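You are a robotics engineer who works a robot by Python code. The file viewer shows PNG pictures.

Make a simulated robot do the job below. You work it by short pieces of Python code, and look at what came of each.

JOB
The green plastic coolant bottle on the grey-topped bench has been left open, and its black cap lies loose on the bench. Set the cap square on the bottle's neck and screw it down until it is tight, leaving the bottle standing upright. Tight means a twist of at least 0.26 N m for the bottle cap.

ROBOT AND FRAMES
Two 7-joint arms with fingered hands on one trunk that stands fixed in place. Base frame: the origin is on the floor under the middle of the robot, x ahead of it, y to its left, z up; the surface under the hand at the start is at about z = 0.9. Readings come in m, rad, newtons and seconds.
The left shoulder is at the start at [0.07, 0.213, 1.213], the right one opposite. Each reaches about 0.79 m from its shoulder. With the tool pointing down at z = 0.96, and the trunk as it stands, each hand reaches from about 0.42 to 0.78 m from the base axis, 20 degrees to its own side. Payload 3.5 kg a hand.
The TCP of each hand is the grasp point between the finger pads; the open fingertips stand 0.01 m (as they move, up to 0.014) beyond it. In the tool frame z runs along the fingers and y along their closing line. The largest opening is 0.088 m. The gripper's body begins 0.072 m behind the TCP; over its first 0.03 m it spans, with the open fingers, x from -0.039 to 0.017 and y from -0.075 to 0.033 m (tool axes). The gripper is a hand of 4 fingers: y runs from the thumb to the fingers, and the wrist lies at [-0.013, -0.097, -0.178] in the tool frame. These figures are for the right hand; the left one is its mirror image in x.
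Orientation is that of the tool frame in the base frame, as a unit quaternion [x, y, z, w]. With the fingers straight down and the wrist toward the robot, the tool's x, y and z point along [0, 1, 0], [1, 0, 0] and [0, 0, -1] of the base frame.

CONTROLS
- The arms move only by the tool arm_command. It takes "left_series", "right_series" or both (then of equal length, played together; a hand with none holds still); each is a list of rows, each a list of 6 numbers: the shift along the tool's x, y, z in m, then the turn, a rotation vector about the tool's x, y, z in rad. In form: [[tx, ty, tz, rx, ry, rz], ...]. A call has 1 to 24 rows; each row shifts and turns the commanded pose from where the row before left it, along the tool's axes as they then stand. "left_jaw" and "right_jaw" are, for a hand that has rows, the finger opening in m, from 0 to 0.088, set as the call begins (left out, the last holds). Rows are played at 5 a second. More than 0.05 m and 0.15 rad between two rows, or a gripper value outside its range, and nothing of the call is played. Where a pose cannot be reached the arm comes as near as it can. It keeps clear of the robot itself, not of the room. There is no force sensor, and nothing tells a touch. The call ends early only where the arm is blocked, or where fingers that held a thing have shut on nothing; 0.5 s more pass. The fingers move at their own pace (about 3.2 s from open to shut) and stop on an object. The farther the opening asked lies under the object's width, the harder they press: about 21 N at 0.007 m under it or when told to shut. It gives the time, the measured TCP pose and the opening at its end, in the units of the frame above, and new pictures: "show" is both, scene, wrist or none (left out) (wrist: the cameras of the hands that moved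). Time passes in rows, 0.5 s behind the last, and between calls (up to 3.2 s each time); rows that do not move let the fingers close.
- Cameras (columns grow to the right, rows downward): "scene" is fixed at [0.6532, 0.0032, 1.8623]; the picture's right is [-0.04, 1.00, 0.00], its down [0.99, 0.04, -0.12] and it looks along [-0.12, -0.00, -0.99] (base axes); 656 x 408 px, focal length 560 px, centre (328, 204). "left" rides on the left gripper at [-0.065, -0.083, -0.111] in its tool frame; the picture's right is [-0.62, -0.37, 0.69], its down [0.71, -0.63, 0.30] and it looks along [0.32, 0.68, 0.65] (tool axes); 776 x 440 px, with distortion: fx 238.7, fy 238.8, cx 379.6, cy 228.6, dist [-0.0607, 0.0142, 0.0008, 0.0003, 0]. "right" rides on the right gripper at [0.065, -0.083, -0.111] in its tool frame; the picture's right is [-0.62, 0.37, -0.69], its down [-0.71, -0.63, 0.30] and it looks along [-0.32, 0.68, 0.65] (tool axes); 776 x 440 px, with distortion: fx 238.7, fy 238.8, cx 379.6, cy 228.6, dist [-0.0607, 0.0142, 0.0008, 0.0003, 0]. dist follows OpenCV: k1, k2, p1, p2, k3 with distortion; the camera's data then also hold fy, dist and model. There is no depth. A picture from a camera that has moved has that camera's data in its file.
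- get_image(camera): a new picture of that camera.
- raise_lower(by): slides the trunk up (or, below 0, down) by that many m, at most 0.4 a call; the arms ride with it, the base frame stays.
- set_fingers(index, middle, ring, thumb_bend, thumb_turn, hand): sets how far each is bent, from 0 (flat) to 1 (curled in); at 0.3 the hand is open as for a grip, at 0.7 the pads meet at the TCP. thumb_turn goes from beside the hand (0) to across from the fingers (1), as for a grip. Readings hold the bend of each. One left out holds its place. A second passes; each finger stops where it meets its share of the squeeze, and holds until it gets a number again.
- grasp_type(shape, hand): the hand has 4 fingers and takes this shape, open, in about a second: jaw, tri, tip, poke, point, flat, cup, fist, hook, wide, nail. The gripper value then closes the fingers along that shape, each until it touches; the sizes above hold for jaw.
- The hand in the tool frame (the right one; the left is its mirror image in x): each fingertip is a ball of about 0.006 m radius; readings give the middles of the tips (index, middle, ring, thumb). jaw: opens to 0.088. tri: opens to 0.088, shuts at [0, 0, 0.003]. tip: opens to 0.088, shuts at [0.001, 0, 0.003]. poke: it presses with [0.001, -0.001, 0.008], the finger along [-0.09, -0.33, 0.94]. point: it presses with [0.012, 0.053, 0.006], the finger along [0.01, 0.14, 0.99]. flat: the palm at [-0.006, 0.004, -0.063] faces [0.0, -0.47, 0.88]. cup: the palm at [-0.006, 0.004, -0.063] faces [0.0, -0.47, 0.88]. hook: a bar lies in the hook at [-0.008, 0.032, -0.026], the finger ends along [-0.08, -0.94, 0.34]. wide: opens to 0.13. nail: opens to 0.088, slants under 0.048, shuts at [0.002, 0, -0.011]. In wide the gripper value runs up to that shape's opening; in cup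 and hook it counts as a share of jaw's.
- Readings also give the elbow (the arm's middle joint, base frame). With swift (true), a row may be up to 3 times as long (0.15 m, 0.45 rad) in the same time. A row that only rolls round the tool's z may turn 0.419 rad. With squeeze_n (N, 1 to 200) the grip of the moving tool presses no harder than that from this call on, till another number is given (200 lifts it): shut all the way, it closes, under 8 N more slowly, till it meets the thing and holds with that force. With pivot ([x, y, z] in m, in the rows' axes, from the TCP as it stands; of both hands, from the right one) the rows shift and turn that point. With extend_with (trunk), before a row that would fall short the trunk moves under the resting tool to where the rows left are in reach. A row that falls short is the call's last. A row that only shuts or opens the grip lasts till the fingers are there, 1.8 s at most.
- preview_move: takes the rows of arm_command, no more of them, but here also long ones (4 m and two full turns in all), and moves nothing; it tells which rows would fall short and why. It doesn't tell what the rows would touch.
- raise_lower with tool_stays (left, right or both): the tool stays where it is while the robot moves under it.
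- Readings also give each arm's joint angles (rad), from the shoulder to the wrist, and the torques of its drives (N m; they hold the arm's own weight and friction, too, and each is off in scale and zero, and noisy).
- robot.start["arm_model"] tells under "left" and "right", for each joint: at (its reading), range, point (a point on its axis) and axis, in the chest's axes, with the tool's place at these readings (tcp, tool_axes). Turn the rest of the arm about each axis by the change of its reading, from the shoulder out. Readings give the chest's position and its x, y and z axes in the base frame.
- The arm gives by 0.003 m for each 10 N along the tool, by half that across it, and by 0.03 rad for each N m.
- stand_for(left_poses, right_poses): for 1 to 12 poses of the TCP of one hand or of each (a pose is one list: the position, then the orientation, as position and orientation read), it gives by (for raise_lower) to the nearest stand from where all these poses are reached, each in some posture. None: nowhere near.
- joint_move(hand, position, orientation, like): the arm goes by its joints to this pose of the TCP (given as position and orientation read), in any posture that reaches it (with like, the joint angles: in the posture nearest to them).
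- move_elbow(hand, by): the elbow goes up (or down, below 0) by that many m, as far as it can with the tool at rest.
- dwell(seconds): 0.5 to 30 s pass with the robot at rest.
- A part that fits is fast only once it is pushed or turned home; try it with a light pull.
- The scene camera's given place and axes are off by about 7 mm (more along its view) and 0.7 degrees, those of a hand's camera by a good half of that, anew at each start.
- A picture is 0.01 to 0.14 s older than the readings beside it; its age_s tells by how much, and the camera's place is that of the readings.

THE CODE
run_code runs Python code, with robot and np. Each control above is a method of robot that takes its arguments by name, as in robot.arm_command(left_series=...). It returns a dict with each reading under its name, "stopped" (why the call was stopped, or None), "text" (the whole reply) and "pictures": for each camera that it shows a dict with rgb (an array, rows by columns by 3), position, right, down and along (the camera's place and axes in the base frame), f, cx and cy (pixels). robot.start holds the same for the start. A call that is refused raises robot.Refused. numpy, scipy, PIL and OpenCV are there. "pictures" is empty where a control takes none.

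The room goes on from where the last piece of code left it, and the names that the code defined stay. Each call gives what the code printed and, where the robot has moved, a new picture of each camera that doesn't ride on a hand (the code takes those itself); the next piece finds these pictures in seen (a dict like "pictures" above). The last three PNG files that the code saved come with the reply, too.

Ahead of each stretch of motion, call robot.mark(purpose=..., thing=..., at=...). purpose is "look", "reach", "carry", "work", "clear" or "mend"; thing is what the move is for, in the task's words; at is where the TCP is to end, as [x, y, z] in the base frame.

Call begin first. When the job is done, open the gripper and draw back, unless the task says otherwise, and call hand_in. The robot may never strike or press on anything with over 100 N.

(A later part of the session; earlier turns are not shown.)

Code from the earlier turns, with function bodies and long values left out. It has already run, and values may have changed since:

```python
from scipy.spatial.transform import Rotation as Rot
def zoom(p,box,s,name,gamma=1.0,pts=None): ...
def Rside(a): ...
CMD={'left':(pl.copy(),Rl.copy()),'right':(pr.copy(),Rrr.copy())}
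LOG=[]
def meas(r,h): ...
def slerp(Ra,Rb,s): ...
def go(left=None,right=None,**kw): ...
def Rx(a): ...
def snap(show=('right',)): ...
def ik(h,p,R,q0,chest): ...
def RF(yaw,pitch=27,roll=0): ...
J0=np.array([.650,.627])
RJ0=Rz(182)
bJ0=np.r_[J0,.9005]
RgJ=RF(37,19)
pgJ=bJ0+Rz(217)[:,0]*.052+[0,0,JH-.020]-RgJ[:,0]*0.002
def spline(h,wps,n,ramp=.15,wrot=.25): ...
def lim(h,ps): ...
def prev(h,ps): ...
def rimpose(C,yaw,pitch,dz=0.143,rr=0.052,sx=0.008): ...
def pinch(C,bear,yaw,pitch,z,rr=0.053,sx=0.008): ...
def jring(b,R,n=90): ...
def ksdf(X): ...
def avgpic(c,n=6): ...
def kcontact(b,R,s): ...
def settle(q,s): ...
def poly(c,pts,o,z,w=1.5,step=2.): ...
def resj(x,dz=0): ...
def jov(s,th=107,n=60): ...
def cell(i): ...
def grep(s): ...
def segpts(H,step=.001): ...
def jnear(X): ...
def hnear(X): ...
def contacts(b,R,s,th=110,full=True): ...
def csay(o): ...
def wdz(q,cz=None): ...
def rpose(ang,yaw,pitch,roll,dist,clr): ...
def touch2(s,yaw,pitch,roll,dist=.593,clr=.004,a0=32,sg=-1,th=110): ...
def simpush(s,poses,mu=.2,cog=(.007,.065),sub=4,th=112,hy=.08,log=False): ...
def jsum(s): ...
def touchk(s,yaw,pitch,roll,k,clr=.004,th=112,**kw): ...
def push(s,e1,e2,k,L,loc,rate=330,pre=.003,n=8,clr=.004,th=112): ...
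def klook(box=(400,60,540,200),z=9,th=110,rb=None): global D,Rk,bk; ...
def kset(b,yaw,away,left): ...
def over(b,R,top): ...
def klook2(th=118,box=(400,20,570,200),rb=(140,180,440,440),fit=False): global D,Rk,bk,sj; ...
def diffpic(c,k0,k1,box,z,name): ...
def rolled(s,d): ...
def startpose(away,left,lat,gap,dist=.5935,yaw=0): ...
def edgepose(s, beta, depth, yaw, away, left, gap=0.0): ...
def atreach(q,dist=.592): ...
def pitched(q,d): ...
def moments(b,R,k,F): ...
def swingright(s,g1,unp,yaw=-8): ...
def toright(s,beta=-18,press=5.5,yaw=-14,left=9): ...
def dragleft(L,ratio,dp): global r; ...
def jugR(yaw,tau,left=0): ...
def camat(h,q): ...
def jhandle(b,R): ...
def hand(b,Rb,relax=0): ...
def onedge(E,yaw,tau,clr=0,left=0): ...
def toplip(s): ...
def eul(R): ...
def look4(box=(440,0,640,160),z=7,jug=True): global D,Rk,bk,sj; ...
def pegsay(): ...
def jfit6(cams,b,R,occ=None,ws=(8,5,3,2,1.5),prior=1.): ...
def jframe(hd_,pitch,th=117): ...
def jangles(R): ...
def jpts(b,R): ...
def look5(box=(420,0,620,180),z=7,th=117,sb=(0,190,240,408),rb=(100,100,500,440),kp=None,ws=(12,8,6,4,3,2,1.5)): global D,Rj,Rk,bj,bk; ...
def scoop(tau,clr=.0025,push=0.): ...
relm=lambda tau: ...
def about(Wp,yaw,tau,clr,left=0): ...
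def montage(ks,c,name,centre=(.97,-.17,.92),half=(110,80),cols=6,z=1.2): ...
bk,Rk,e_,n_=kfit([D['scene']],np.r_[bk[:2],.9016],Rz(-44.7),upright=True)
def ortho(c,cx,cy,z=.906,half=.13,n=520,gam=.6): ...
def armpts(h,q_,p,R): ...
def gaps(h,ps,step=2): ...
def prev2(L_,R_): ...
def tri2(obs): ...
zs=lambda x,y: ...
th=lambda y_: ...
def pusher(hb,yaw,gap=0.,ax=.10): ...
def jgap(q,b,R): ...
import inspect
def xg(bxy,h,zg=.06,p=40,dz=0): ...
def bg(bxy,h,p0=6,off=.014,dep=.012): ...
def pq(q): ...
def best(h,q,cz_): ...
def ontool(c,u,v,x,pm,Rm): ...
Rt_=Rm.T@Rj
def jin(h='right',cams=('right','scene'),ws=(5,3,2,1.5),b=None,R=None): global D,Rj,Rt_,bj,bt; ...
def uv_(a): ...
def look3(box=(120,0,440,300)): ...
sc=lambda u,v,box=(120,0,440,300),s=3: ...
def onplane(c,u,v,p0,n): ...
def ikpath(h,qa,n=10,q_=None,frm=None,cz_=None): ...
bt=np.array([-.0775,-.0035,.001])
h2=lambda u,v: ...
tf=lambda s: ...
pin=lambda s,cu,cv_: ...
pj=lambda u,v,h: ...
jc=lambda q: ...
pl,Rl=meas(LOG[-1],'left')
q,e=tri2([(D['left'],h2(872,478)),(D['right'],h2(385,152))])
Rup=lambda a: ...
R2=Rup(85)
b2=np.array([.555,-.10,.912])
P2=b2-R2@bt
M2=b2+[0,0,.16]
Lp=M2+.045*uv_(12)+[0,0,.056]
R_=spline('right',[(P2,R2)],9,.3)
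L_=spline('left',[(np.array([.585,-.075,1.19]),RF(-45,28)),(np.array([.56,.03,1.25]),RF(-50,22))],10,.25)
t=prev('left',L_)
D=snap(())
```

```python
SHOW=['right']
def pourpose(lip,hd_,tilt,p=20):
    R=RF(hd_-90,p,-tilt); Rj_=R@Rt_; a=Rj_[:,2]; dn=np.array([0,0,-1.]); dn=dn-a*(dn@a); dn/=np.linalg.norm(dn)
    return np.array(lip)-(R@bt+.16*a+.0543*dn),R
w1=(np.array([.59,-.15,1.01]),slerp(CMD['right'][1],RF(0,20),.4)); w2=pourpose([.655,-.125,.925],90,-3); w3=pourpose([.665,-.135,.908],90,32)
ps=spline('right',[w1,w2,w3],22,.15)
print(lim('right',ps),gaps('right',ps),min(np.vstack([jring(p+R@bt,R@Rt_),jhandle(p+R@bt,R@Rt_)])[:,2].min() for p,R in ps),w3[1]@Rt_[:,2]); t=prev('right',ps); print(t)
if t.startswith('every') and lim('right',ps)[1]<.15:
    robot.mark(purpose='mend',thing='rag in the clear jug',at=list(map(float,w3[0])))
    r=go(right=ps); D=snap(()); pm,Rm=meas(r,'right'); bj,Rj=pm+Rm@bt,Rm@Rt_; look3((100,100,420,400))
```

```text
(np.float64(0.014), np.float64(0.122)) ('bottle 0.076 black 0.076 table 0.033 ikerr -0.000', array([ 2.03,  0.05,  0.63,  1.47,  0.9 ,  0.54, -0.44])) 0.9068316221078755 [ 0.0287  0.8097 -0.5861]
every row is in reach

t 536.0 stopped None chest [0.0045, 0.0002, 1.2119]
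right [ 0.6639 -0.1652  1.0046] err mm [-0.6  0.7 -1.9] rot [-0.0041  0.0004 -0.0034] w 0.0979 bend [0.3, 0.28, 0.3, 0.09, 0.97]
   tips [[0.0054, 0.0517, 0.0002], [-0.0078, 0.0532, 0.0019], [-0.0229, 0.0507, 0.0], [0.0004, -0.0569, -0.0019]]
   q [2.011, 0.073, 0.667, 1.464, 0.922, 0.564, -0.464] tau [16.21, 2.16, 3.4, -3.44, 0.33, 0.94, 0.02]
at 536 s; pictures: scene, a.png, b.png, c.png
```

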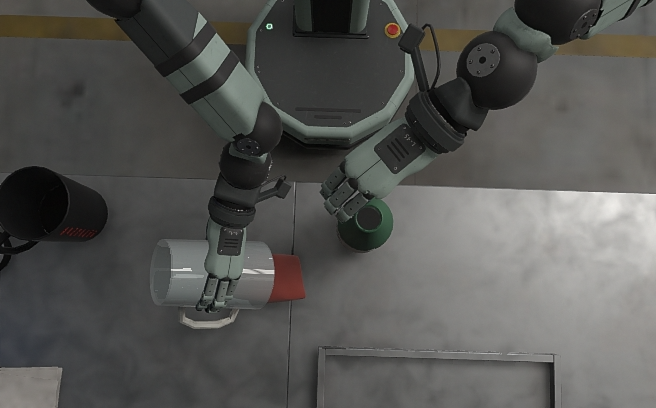

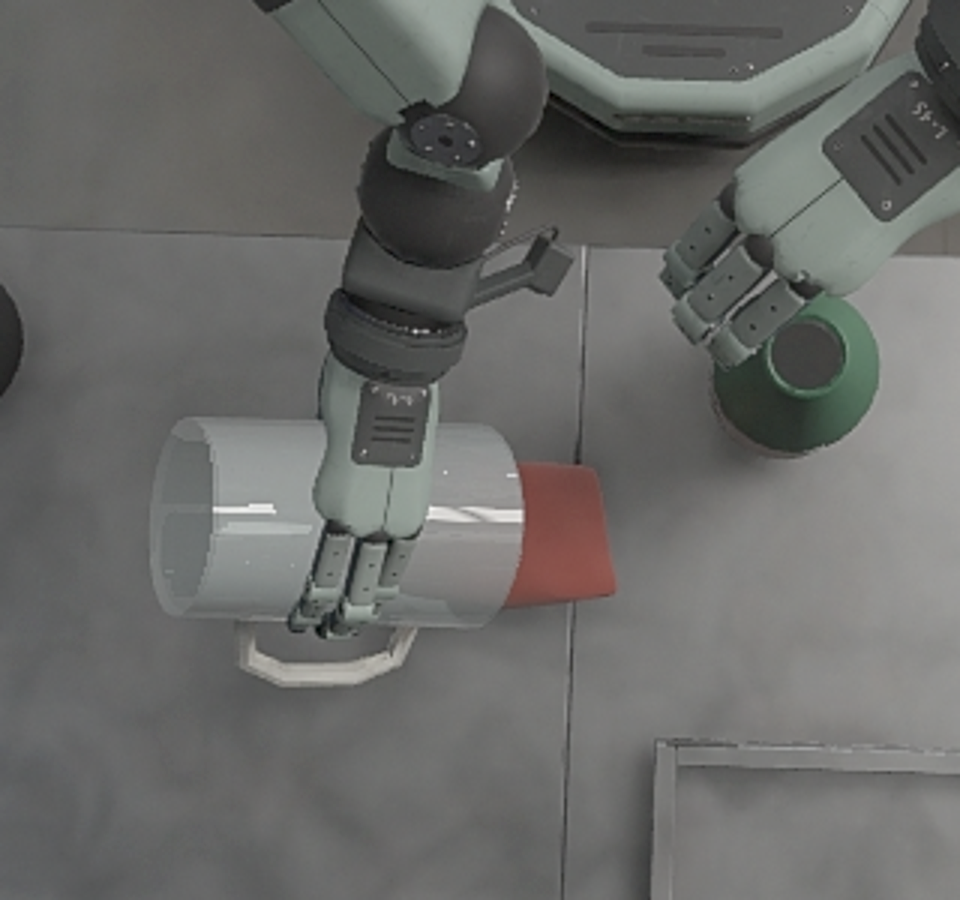

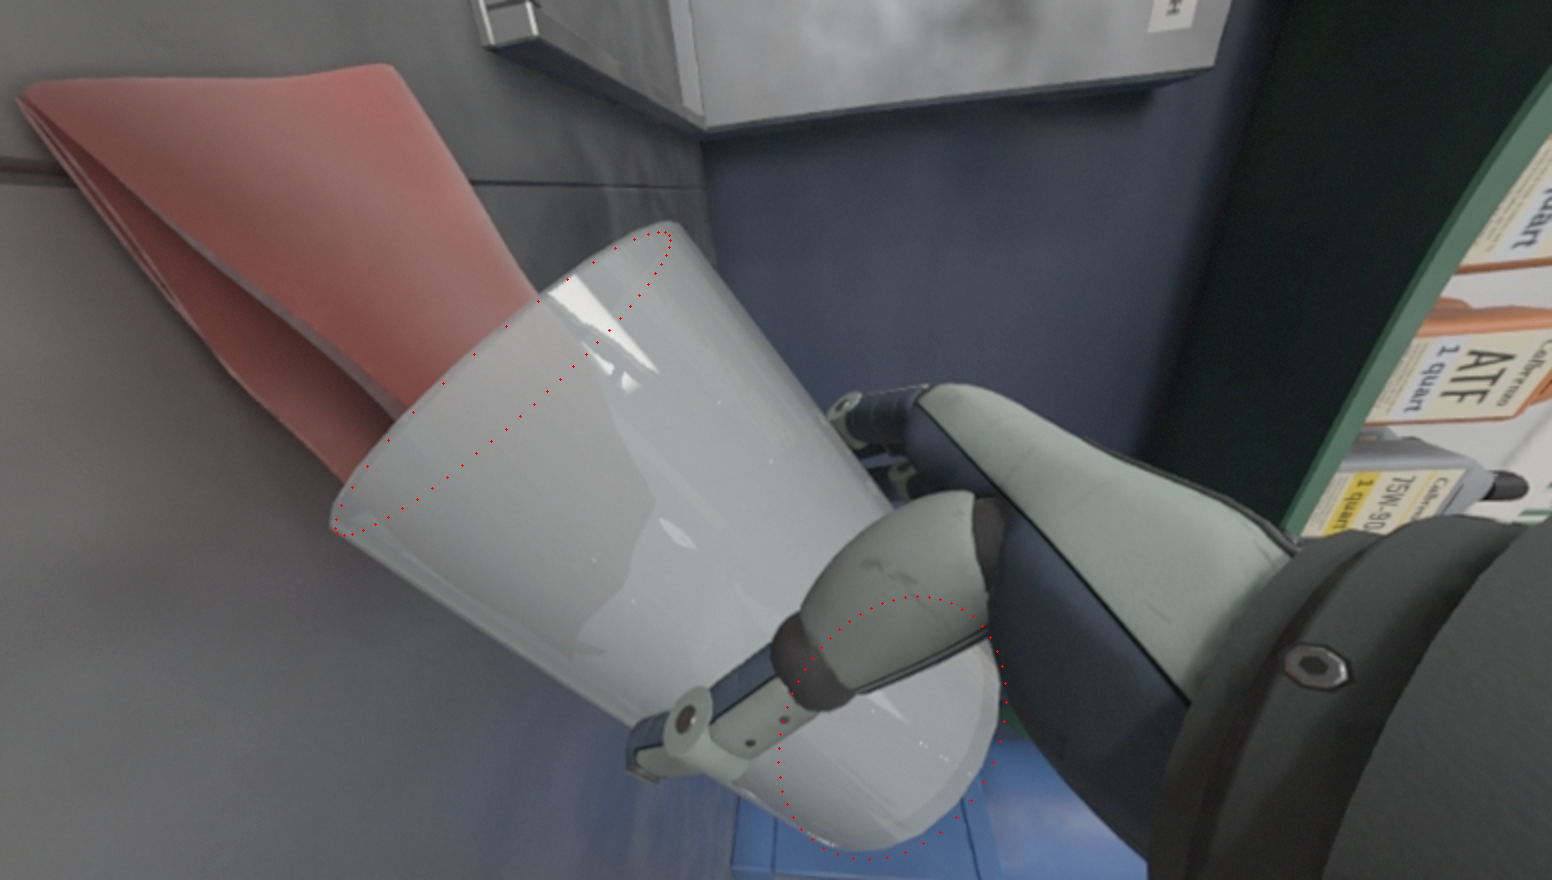

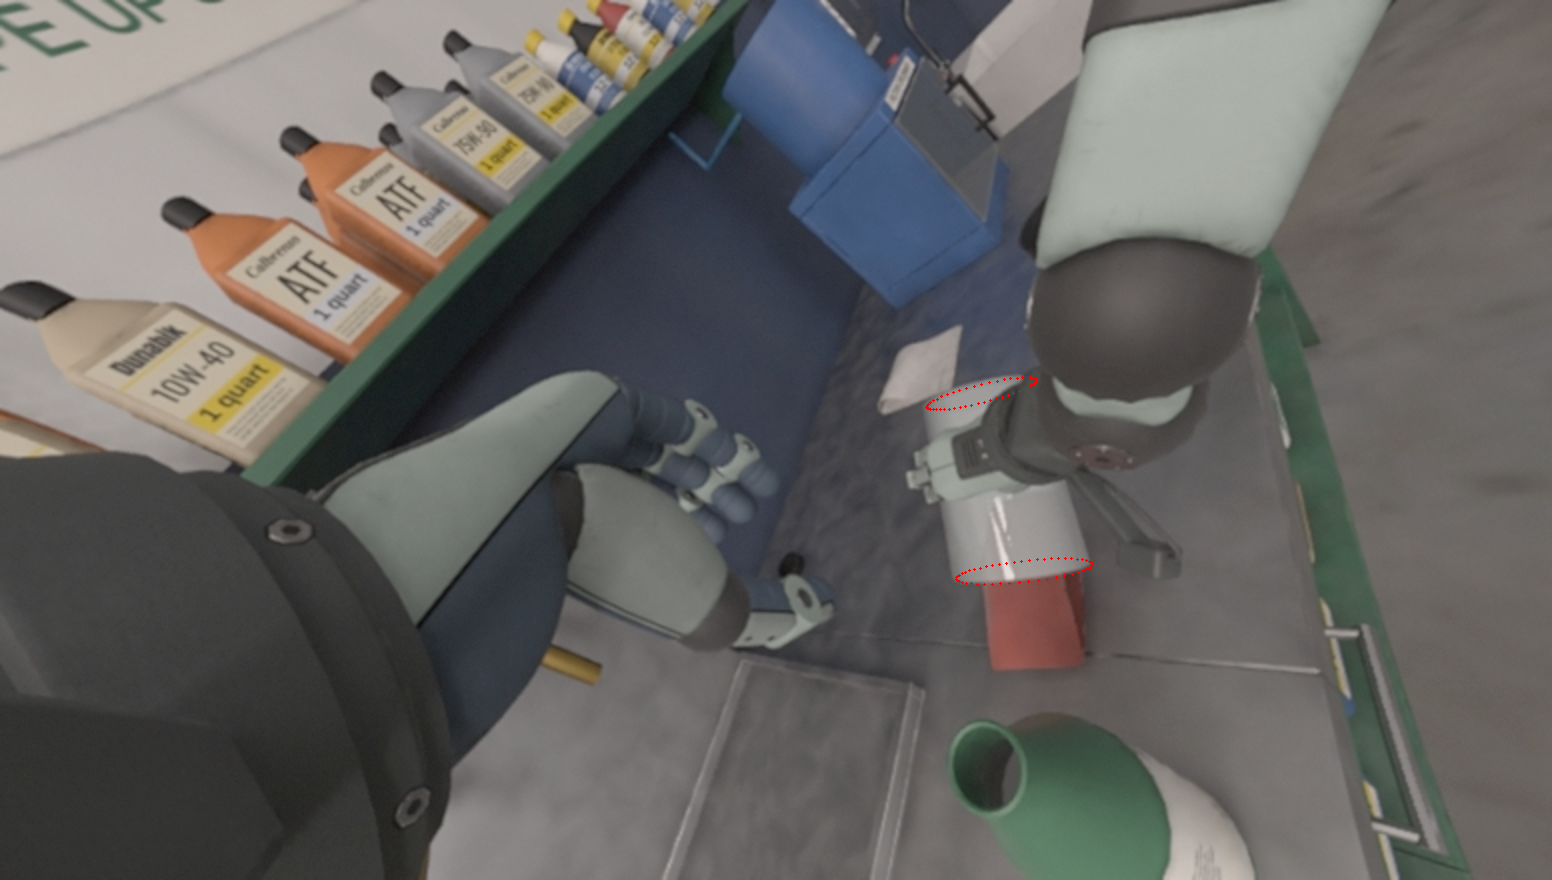

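```python
w4=pourpose([.668,-.185,.912],90,34); w5=pourpose([.668,-.195,.955],90,20)
ps=spline('right',[w4,w5],10,.25)
print(lim('right',ps),gaps('right',ps),min(ksdf((jring(p+R@bt,R@Rt_)-bk)@Rk).min() for p,R in ps)); t=prev('right',ps); print(t)
if t.startswith('every'):
    r=go(right=ps); D=snap(()); pm,Rm=meas(r,'right'); bj,Rj=pm+Rm@bt,Rm@Rt_; look3((100,100,420,400))
```

```text
(np.float64(0.015), np.float64(0.078)) ('bottle 0.079 black 0.118 table 0.115 ikerr -0.000', array([ 2.19,  0.4 ,  0.57,  1.61,  0.61,  0.48, -0.63])) 0.05148319238781153
every row is in reach

t 538.3 stopped None chest [0.0043, 0.0003, 1.2118]
right [ 0.6668 -0.2473  1.045 ] err mm [-0.2 -1.6  0.1] rot [-0.0014  0.0011 -0.0014] w 0.0982 bend [0.3, 0.29, 0.3, 0.09, 0.97]
   tips [[0.0054, 0.0517, 0.0002], [-0.009, 0.0521, 0.0007], [-0.0229, 0.0507, 0.0], [0.0004, -0.0569, -0.0019]]
   q [2.192, 0.396, 0.564, 1.614, 0.602, 0.48, -0.62] tau [14.32, -1.12, 4.44, -4.19, -0.31, 0.78, -0.02]
at 538 s; pictures: scene, a.png, b.png, c.png
```

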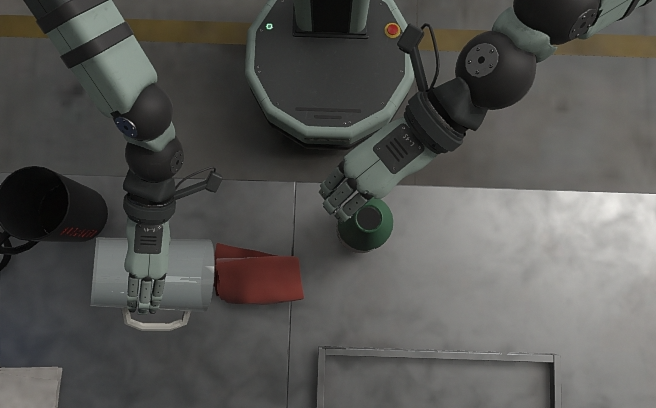

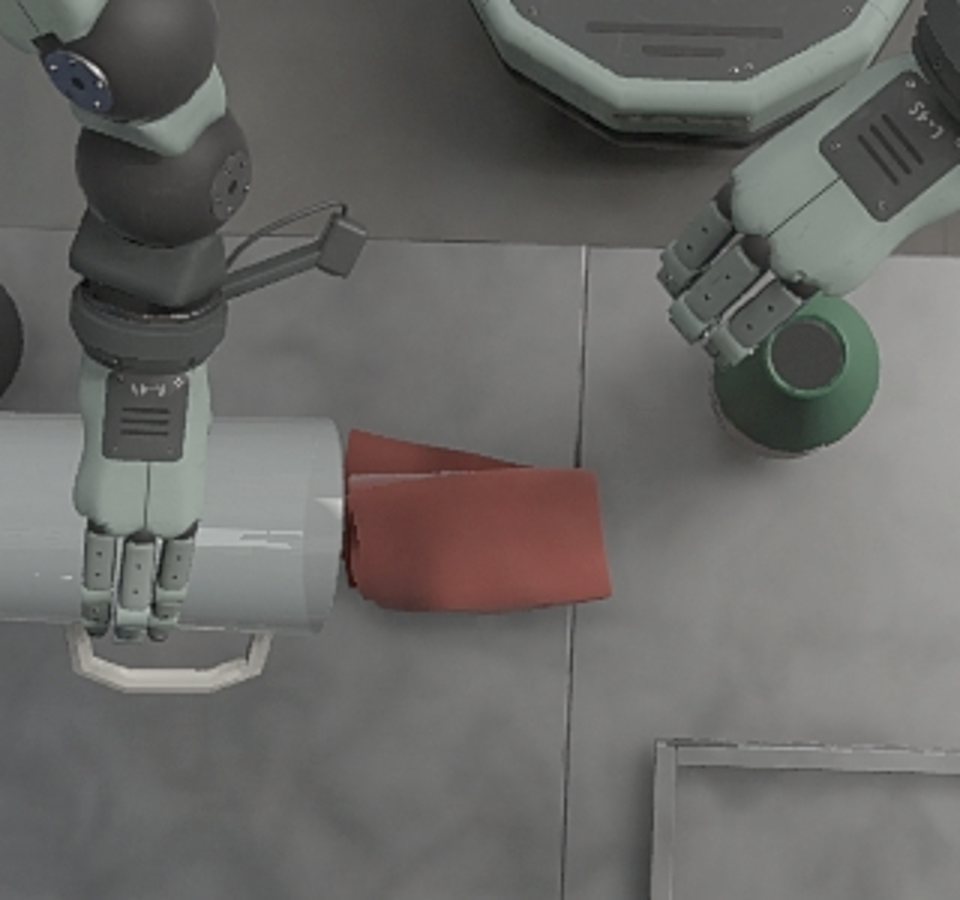

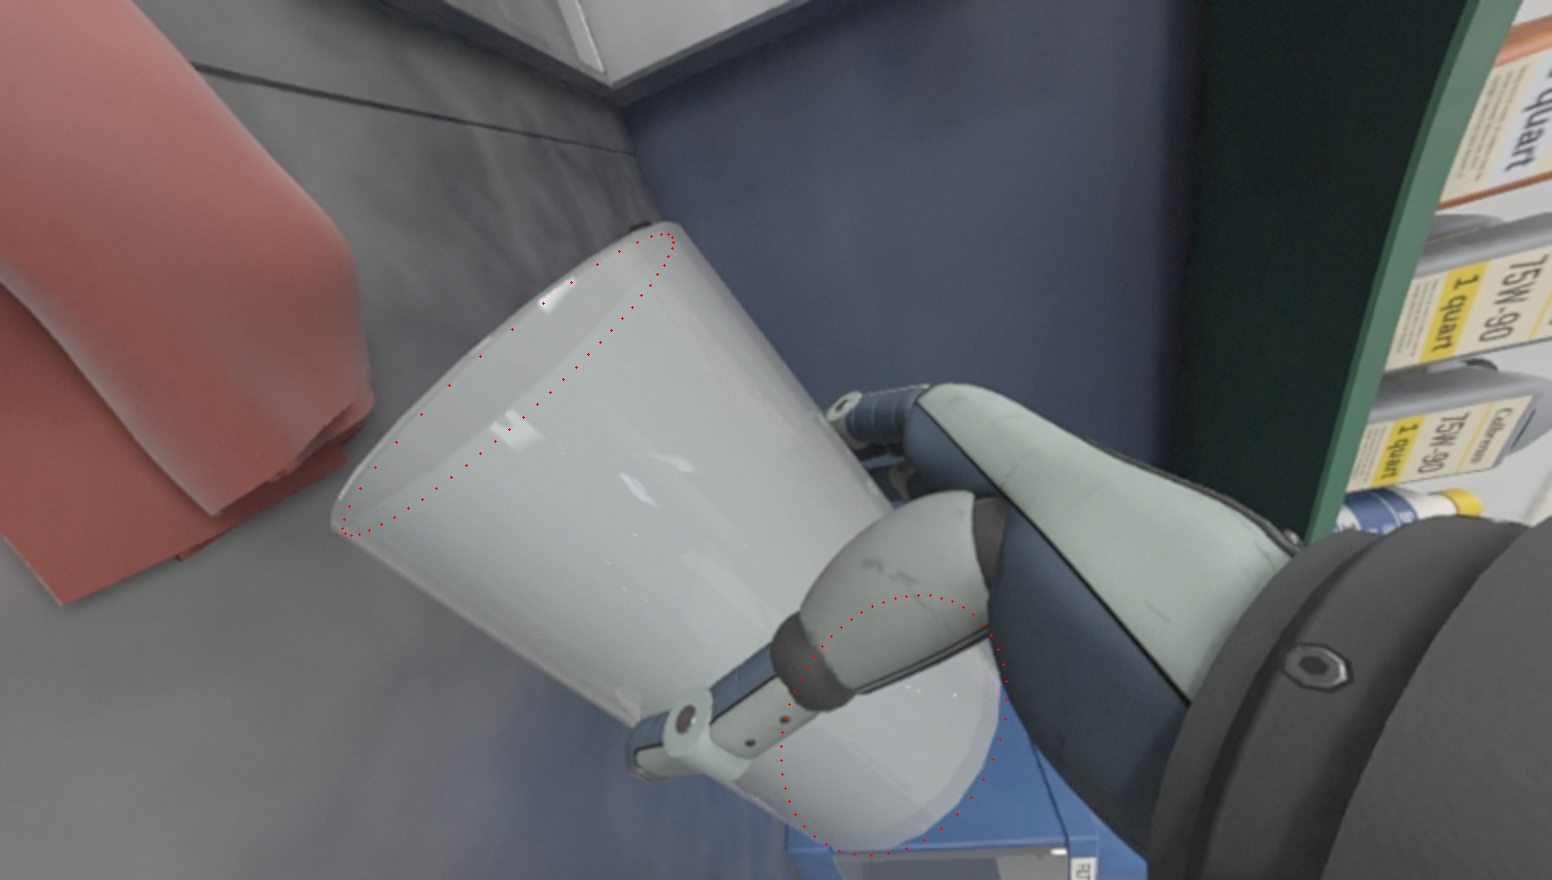

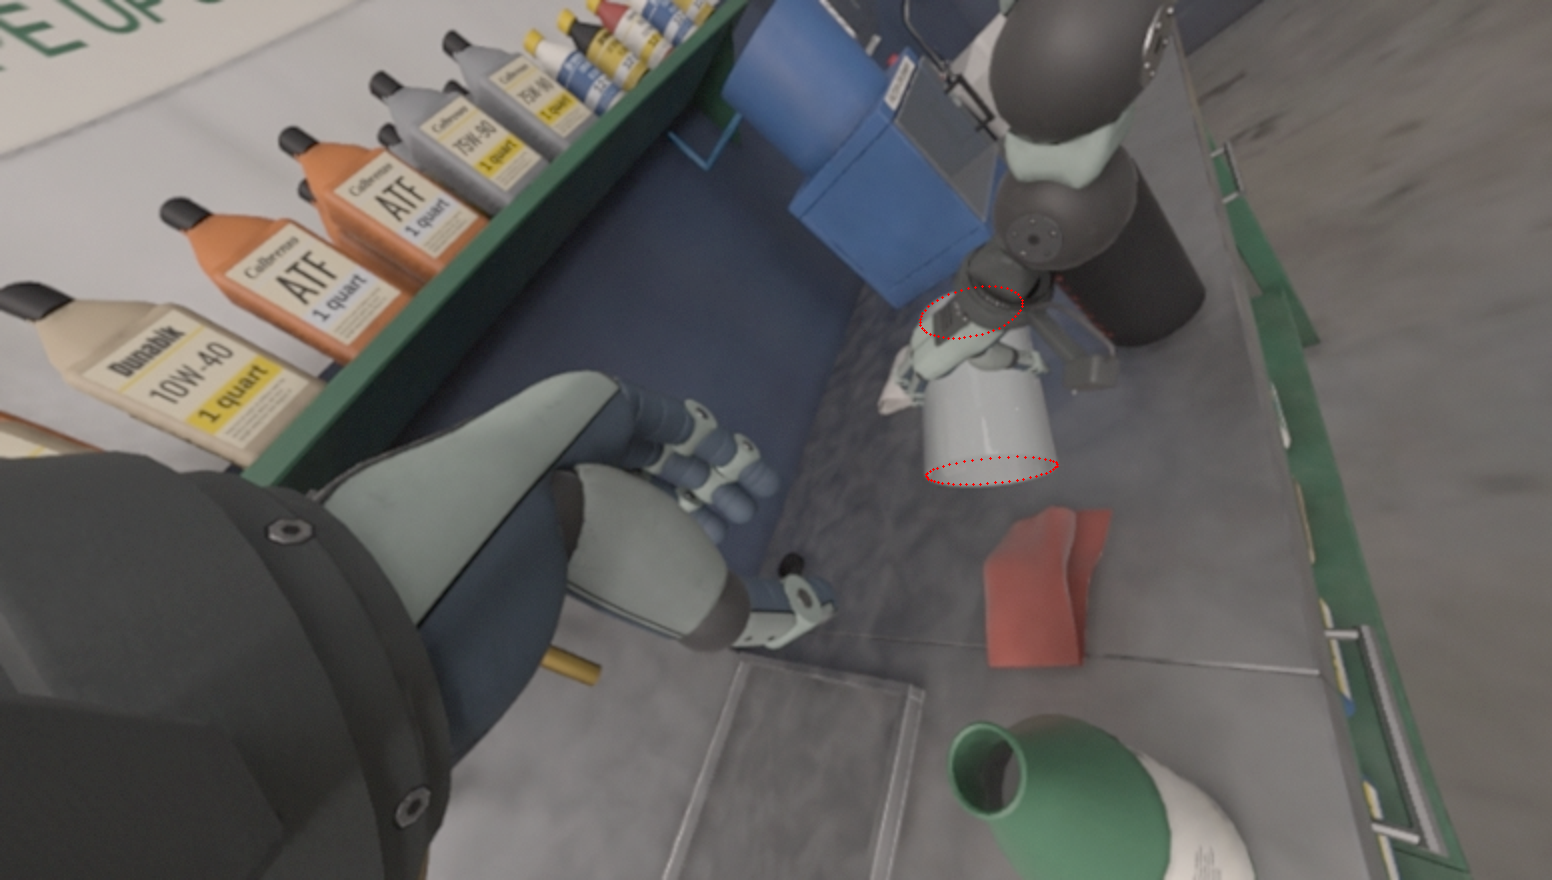

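```python
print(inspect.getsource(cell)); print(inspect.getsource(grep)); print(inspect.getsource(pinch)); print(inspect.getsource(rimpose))
print(J0,bJ0,RJ0,pgJ,eul(RgJ))
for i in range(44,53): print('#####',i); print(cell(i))
```

```text
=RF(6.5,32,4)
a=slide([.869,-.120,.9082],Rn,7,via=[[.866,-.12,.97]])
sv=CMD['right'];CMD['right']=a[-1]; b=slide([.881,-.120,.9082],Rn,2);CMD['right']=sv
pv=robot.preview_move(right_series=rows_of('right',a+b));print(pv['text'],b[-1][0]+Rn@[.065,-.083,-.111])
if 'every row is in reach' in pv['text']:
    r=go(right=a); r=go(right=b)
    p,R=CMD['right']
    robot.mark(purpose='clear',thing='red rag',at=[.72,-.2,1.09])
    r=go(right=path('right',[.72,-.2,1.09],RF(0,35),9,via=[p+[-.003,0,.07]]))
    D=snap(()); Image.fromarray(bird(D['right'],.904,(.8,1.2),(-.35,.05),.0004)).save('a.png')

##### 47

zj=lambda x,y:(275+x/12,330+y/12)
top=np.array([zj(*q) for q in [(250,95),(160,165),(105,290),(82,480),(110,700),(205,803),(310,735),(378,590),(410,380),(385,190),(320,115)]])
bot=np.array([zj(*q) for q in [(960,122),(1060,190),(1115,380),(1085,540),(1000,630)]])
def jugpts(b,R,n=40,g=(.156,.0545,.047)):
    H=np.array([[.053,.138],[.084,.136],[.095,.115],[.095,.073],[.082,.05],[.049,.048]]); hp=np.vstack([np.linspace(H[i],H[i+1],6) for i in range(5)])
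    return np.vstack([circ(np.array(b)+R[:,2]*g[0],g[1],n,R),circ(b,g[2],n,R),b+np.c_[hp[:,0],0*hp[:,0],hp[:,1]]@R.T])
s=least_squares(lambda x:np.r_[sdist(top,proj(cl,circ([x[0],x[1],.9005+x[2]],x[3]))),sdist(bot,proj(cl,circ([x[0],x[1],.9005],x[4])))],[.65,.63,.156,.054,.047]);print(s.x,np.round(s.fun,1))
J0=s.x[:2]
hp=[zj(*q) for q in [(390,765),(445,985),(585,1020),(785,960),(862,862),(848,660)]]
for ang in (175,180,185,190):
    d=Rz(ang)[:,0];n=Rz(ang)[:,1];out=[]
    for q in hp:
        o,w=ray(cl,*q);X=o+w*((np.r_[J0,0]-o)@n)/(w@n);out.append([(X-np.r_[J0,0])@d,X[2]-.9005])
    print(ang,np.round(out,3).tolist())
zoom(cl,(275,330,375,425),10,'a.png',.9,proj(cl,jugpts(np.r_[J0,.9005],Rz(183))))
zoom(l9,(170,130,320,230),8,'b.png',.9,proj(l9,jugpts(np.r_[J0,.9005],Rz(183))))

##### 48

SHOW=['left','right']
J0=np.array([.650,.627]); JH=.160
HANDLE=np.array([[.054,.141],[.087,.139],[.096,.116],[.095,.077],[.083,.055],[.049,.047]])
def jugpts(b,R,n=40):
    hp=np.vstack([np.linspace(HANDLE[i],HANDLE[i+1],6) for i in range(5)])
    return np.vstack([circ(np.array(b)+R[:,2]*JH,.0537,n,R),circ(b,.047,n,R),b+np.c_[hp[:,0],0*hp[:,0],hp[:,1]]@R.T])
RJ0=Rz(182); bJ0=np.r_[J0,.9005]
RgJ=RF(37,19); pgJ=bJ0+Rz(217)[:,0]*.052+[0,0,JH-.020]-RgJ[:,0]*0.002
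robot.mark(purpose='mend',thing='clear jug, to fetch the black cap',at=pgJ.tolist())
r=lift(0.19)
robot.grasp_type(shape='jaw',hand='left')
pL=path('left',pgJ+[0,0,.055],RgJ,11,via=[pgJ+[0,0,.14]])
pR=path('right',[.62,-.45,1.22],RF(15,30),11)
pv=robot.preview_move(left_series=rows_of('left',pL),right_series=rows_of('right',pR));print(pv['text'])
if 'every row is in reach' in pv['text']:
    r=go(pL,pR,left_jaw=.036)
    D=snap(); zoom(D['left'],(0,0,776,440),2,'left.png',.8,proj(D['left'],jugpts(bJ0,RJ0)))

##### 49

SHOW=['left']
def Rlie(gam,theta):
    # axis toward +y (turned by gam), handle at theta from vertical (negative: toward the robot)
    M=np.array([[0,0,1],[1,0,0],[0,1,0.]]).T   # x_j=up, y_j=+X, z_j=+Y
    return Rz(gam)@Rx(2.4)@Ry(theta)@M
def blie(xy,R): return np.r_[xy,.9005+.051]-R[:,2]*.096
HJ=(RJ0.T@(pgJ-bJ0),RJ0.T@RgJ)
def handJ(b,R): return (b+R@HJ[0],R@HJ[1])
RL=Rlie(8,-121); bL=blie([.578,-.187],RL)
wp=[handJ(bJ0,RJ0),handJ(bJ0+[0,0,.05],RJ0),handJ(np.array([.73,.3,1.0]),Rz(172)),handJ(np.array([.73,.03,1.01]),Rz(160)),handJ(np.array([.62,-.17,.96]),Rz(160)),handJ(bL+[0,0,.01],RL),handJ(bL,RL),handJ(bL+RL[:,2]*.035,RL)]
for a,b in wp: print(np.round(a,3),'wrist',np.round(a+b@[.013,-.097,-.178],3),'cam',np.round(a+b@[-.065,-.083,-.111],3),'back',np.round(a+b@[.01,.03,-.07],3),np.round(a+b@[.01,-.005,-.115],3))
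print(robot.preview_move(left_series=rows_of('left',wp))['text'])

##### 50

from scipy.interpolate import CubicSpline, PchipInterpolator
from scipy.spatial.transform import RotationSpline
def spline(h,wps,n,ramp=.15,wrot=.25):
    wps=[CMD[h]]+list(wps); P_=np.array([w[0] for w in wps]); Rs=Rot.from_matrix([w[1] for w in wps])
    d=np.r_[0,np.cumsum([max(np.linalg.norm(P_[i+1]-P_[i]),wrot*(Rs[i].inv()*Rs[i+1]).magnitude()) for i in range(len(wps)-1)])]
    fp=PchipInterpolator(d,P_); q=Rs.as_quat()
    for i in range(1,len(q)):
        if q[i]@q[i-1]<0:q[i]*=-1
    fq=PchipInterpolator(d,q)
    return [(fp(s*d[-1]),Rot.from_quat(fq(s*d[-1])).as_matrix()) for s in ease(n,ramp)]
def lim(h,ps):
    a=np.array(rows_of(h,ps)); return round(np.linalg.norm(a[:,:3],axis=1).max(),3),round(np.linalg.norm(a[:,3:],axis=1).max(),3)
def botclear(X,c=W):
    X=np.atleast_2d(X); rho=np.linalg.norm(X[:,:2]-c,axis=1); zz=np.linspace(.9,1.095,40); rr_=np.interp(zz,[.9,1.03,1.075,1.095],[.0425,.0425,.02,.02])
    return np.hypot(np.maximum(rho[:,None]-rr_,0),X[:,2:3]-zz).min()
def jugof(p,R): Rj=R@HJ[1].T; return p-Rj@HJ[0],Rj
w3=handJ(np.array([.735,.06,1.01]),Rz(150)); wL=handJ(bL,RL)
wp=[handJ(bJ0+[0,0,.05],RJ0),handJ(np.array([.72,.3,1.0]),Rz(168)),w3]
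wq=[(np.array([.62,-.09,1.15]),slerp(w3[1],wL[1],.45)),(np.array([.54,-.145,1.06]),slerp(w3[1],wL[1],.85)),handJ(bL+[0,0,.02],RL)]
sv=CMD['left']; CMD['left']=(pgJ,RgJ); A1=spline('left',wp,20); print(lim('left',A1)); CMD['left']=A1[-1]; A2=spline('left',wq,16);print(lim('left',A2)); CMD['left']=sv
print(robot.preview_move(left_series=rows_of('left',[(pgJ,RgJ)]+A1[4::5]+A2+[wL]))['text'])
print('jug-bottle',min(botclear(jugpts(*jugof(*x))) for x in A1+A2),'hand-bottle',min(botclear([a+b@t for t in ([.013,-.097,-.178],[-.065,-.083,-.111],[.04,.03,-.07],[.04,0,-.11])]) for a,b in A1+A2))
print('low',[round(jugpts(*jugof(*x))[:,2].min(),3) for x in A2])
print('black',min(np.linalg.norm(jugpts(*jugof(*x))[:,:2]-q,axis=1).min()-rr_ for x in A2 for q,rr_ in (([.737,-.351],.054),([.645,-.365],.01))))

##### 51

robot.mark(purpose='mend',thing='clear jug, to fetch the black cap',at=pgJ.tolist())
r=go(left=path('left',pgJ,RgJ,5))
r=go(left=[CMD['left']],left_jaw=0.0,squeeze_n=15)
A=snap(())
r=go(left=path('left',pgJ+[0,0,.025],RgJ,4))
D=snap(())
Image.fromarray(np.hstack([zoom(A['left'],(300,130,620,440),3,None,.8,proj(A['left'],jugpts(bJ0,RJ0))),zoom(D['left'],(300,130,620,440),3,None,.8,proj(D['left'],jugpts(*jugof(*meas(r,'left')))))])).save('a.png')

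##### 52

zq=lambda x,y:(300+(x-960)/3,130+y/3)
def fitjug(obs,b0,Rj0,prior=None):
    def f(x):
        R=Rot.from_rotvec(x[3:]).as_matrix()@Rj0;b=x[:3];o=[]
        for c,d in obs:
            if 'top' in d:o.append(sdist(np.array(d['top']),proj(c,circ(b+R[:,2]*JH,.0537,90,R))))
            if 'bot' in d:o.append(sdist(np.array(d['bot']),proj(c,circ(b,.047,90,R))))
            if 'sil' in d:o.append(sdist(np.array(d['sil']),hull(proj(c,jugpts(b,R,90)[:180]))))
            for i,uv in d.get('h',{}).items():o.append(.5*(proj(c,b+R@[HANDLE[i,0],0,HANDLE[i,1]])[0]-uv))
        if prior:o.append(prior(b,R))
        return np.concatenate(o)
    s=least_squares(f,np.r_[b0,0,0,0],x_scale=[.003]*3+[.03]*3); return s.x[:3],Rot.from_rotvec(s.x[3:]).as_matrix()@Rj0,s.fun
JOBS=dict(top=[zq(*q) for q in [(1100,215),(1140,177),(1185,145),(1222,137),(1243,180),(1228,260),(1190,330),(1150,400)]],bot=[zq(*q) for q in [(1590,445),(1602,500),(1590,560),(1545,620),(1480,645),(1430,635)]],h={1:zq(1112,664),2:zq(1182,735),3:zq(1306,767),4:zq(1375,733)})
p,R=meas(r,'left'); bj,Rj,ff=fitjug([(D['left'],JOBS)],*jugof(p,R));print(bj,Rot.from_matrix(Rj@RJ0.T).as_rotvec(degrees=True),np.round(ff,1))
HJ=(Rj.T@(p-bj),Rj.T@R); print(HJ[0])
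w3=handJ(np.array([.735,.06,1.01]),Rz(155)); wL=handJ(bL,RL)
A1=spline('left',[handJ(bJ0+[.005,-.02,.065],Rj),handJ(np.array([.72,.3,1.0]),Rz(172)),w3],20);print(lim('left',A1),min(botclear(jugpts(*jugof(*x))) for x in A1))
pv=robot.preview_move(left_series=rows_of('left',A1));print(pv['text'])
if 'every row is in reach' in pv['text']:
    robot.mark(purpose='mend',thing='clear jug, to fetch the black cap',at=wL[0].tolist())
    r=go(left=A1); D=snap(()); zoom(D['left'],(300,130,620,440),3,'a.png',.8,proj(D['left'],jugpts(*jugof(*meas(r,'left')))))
at 538 s; pictures: none, as the robot has not moved
```

```python
SHOW=['left','right']
jin(ws=(3,2,1.5))
R2=Rup(98); b2=np.array([.555,-.12,.9035]); P2=b2-R2@bt
ps=spline('right',[(np.array([.625,-.20,1.065]),slerp(CMD['right'][1],R2,.4)),(P2+[.004,-.012,.045],slerp(CMD['right'][1],R2,.9)),(P2+[0,0,.012],R2),(P2,R2)],24,.12)
RL2=RF(-62,19); PL2=np.r_[b2[:2],.9005]+uv_(118)*.052+[0,0,.14]-RL2[:,0]*.002
L_=spline('left',[(PL2+[-.01,.03,.13],RL2)],24,.3)
print(lim('right',ps),gaps('right',ps),[round(np.vstack([jring(p+R@bt,R@Rt_),jhandle(p+R@bt,R@Rt_)])[:,2].min(),3) for p,R in ps]); t=prev2(L_,ps); print(t[:100])
def armgap(L_,R_):
    ch=np.array(LOG[-1]['chest position']); ql=np.array(LOG[-1]['left_joint angles']); qr=np.array(LOG[-1]['right_joint angles']); o=[]
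    for a,b in list(zip(L_,R_))[::2]+[(L_[-1],R_[-1])]:
        ql,_=ik('left',*a,ql,ch); qr,_=ik('right',*b,qr,ch); A_=armpts('left',ql,*a)+[(a[0],.035)]; B_=armpts('right',qr,*b)+[(b[0],.05)]
        o.append(min(np.linalg.norm(x-y)-r1-r2 for x,r1 in A_ for y,r2 in B_))
    return round(min(o),3)
print(armgap(L_,ps))
```

```text
jug [ 0.6636 -0.3197  1.067 ] [ 0.0198  0.9197 -0.3922] 0.43 [126, 97] in tool [-0.0756 -0.0044  0.0029] [ 0.9984 -0.0002  0.0559]
(np.float64(0.017), np.float64(0.121)) ('bottle 0.167 black 0.029 table 0.018 ikerr -0.000', array([ 1.17,  0.8 ,  1.14,  1.25, -0.78, -0.58, -0.01])) [np.float64(0.956), np.float64(0.962), np.float64(0.971), np.float64(0.981), np.float64(0.992), np.float64(1.002), np.float64(0.998), np.float64(0.993), np.float64(0.989), np.float64(0.984), np.float64(0.98), np.float64(0.975), np.float64(0.97), np.float64(0.965), np.float64(0.96), np.float64(0.955), np.float64(0.951), np.float64(0.947), np.float64(0.943), np.float64(0.939), np.float64(0.932), np.float64(0.919), np.float64(0.908), np.float64(0.904)]
every row is in reach
left fingertips at the last pose, as now bent (base frame): [[0.525, -0.068, 1
0.103
at 538 s; pictures: scene
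```

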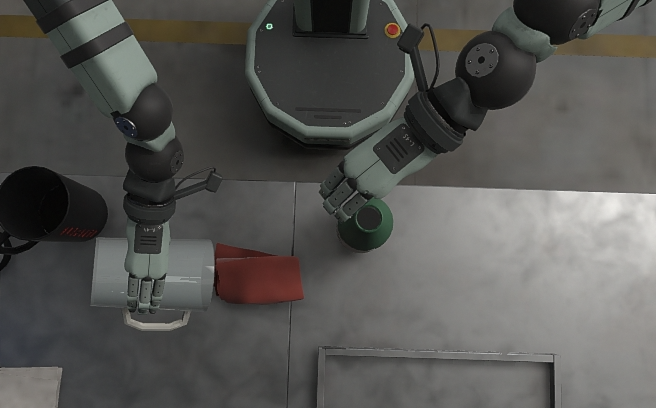

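```python
R2=Rup(95); b2=np.array([.555,-.118,.903]); P2=b2-R2@bt
ps=spline('right',[(np.array([.625,-.20,1.065]),slerp(CMD['right'][1],R2,.4)),(P2+[.004,-.012,.045],slerp(CMD['right'][1],R2,.9)),(P2+[0,0,.012],R2),(P2,R2)],24,.12)
print(gaps('right',ps),min(ksdf((jring(p+R@bt,R@Rt_)-bk)@Rk).min() for p,R in ps))
robot.mark(purpose='mend',thing='clear jug, back to its place',at=list(map(float,P2)))
r=go(left=L_,right=ps,left_jaw=.038); jin(cams=('right','scene','left'),ws=(3,2,1.5)); look3((100,100,420,400))
```

```text
('bottle 0.167 black 0.040 table 0.021 ikerr -0.000', array([ 1.19,  0.81,  1.09,  1.31, -0.81, -0.48, -0.03])) 0.05290517364664182
t 543.6 stopped None chest [0.0041, -0.0002, 1.2122]
left [ 0.5183 -0.0456  1.1696] err mm [-0.5 -0.6 -0.9] rot [-0.0016 -0.0004  0.0007] w 0.0373 bend [0.53, 0.53, 0.53, 0.54, 1.0]
   tips [[-0.0045, 0.0251, 0.003], [0.0095, 0.0261, 0.0022], [0.0227, 0.0248, 0.0002], [-0.0001, -0.0249, 0.0028]]
   q [1.895, 0.539, 1.632, 1.74, 0.773, -0.091, -1.26] tau [12.15, 0.01, 7.0, -2.31, -1.23, 0.16, 0.11]
right [ 0.5591 -0.1262  0.9786] err mm [-0.9 -1.5  0.3] rot [ 0.0042 -0.0024 -0.0013] w 0.0977 bend [0.3, 0.29, 0.3, 0.11, 0.96]
   tips [[0.0054, 0.0517, 0.0002], [-0.0107, 0.0513, 0.001], [-0.0229, 0.0507, 0.0], [0.0012, -0.0572, -0.0025]]
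   q [1.199, 0.805, 1.061, 1.299, -0.84, -0.475, -0.01] tau [12.34, 3.48, 4.88, 0.15, -1.11, 0.06, -0.12]
jug [ 0.5558 -0.1204  0.9009] [0.0014 0.0014 1.    ] 0.19 [29, 82, 140] in tool [-0.0779 -0.003   0.0013] [0.9981 0.0041 0.0612]
at 544 s; pictures: scene, a.png, b.png, c.png
```

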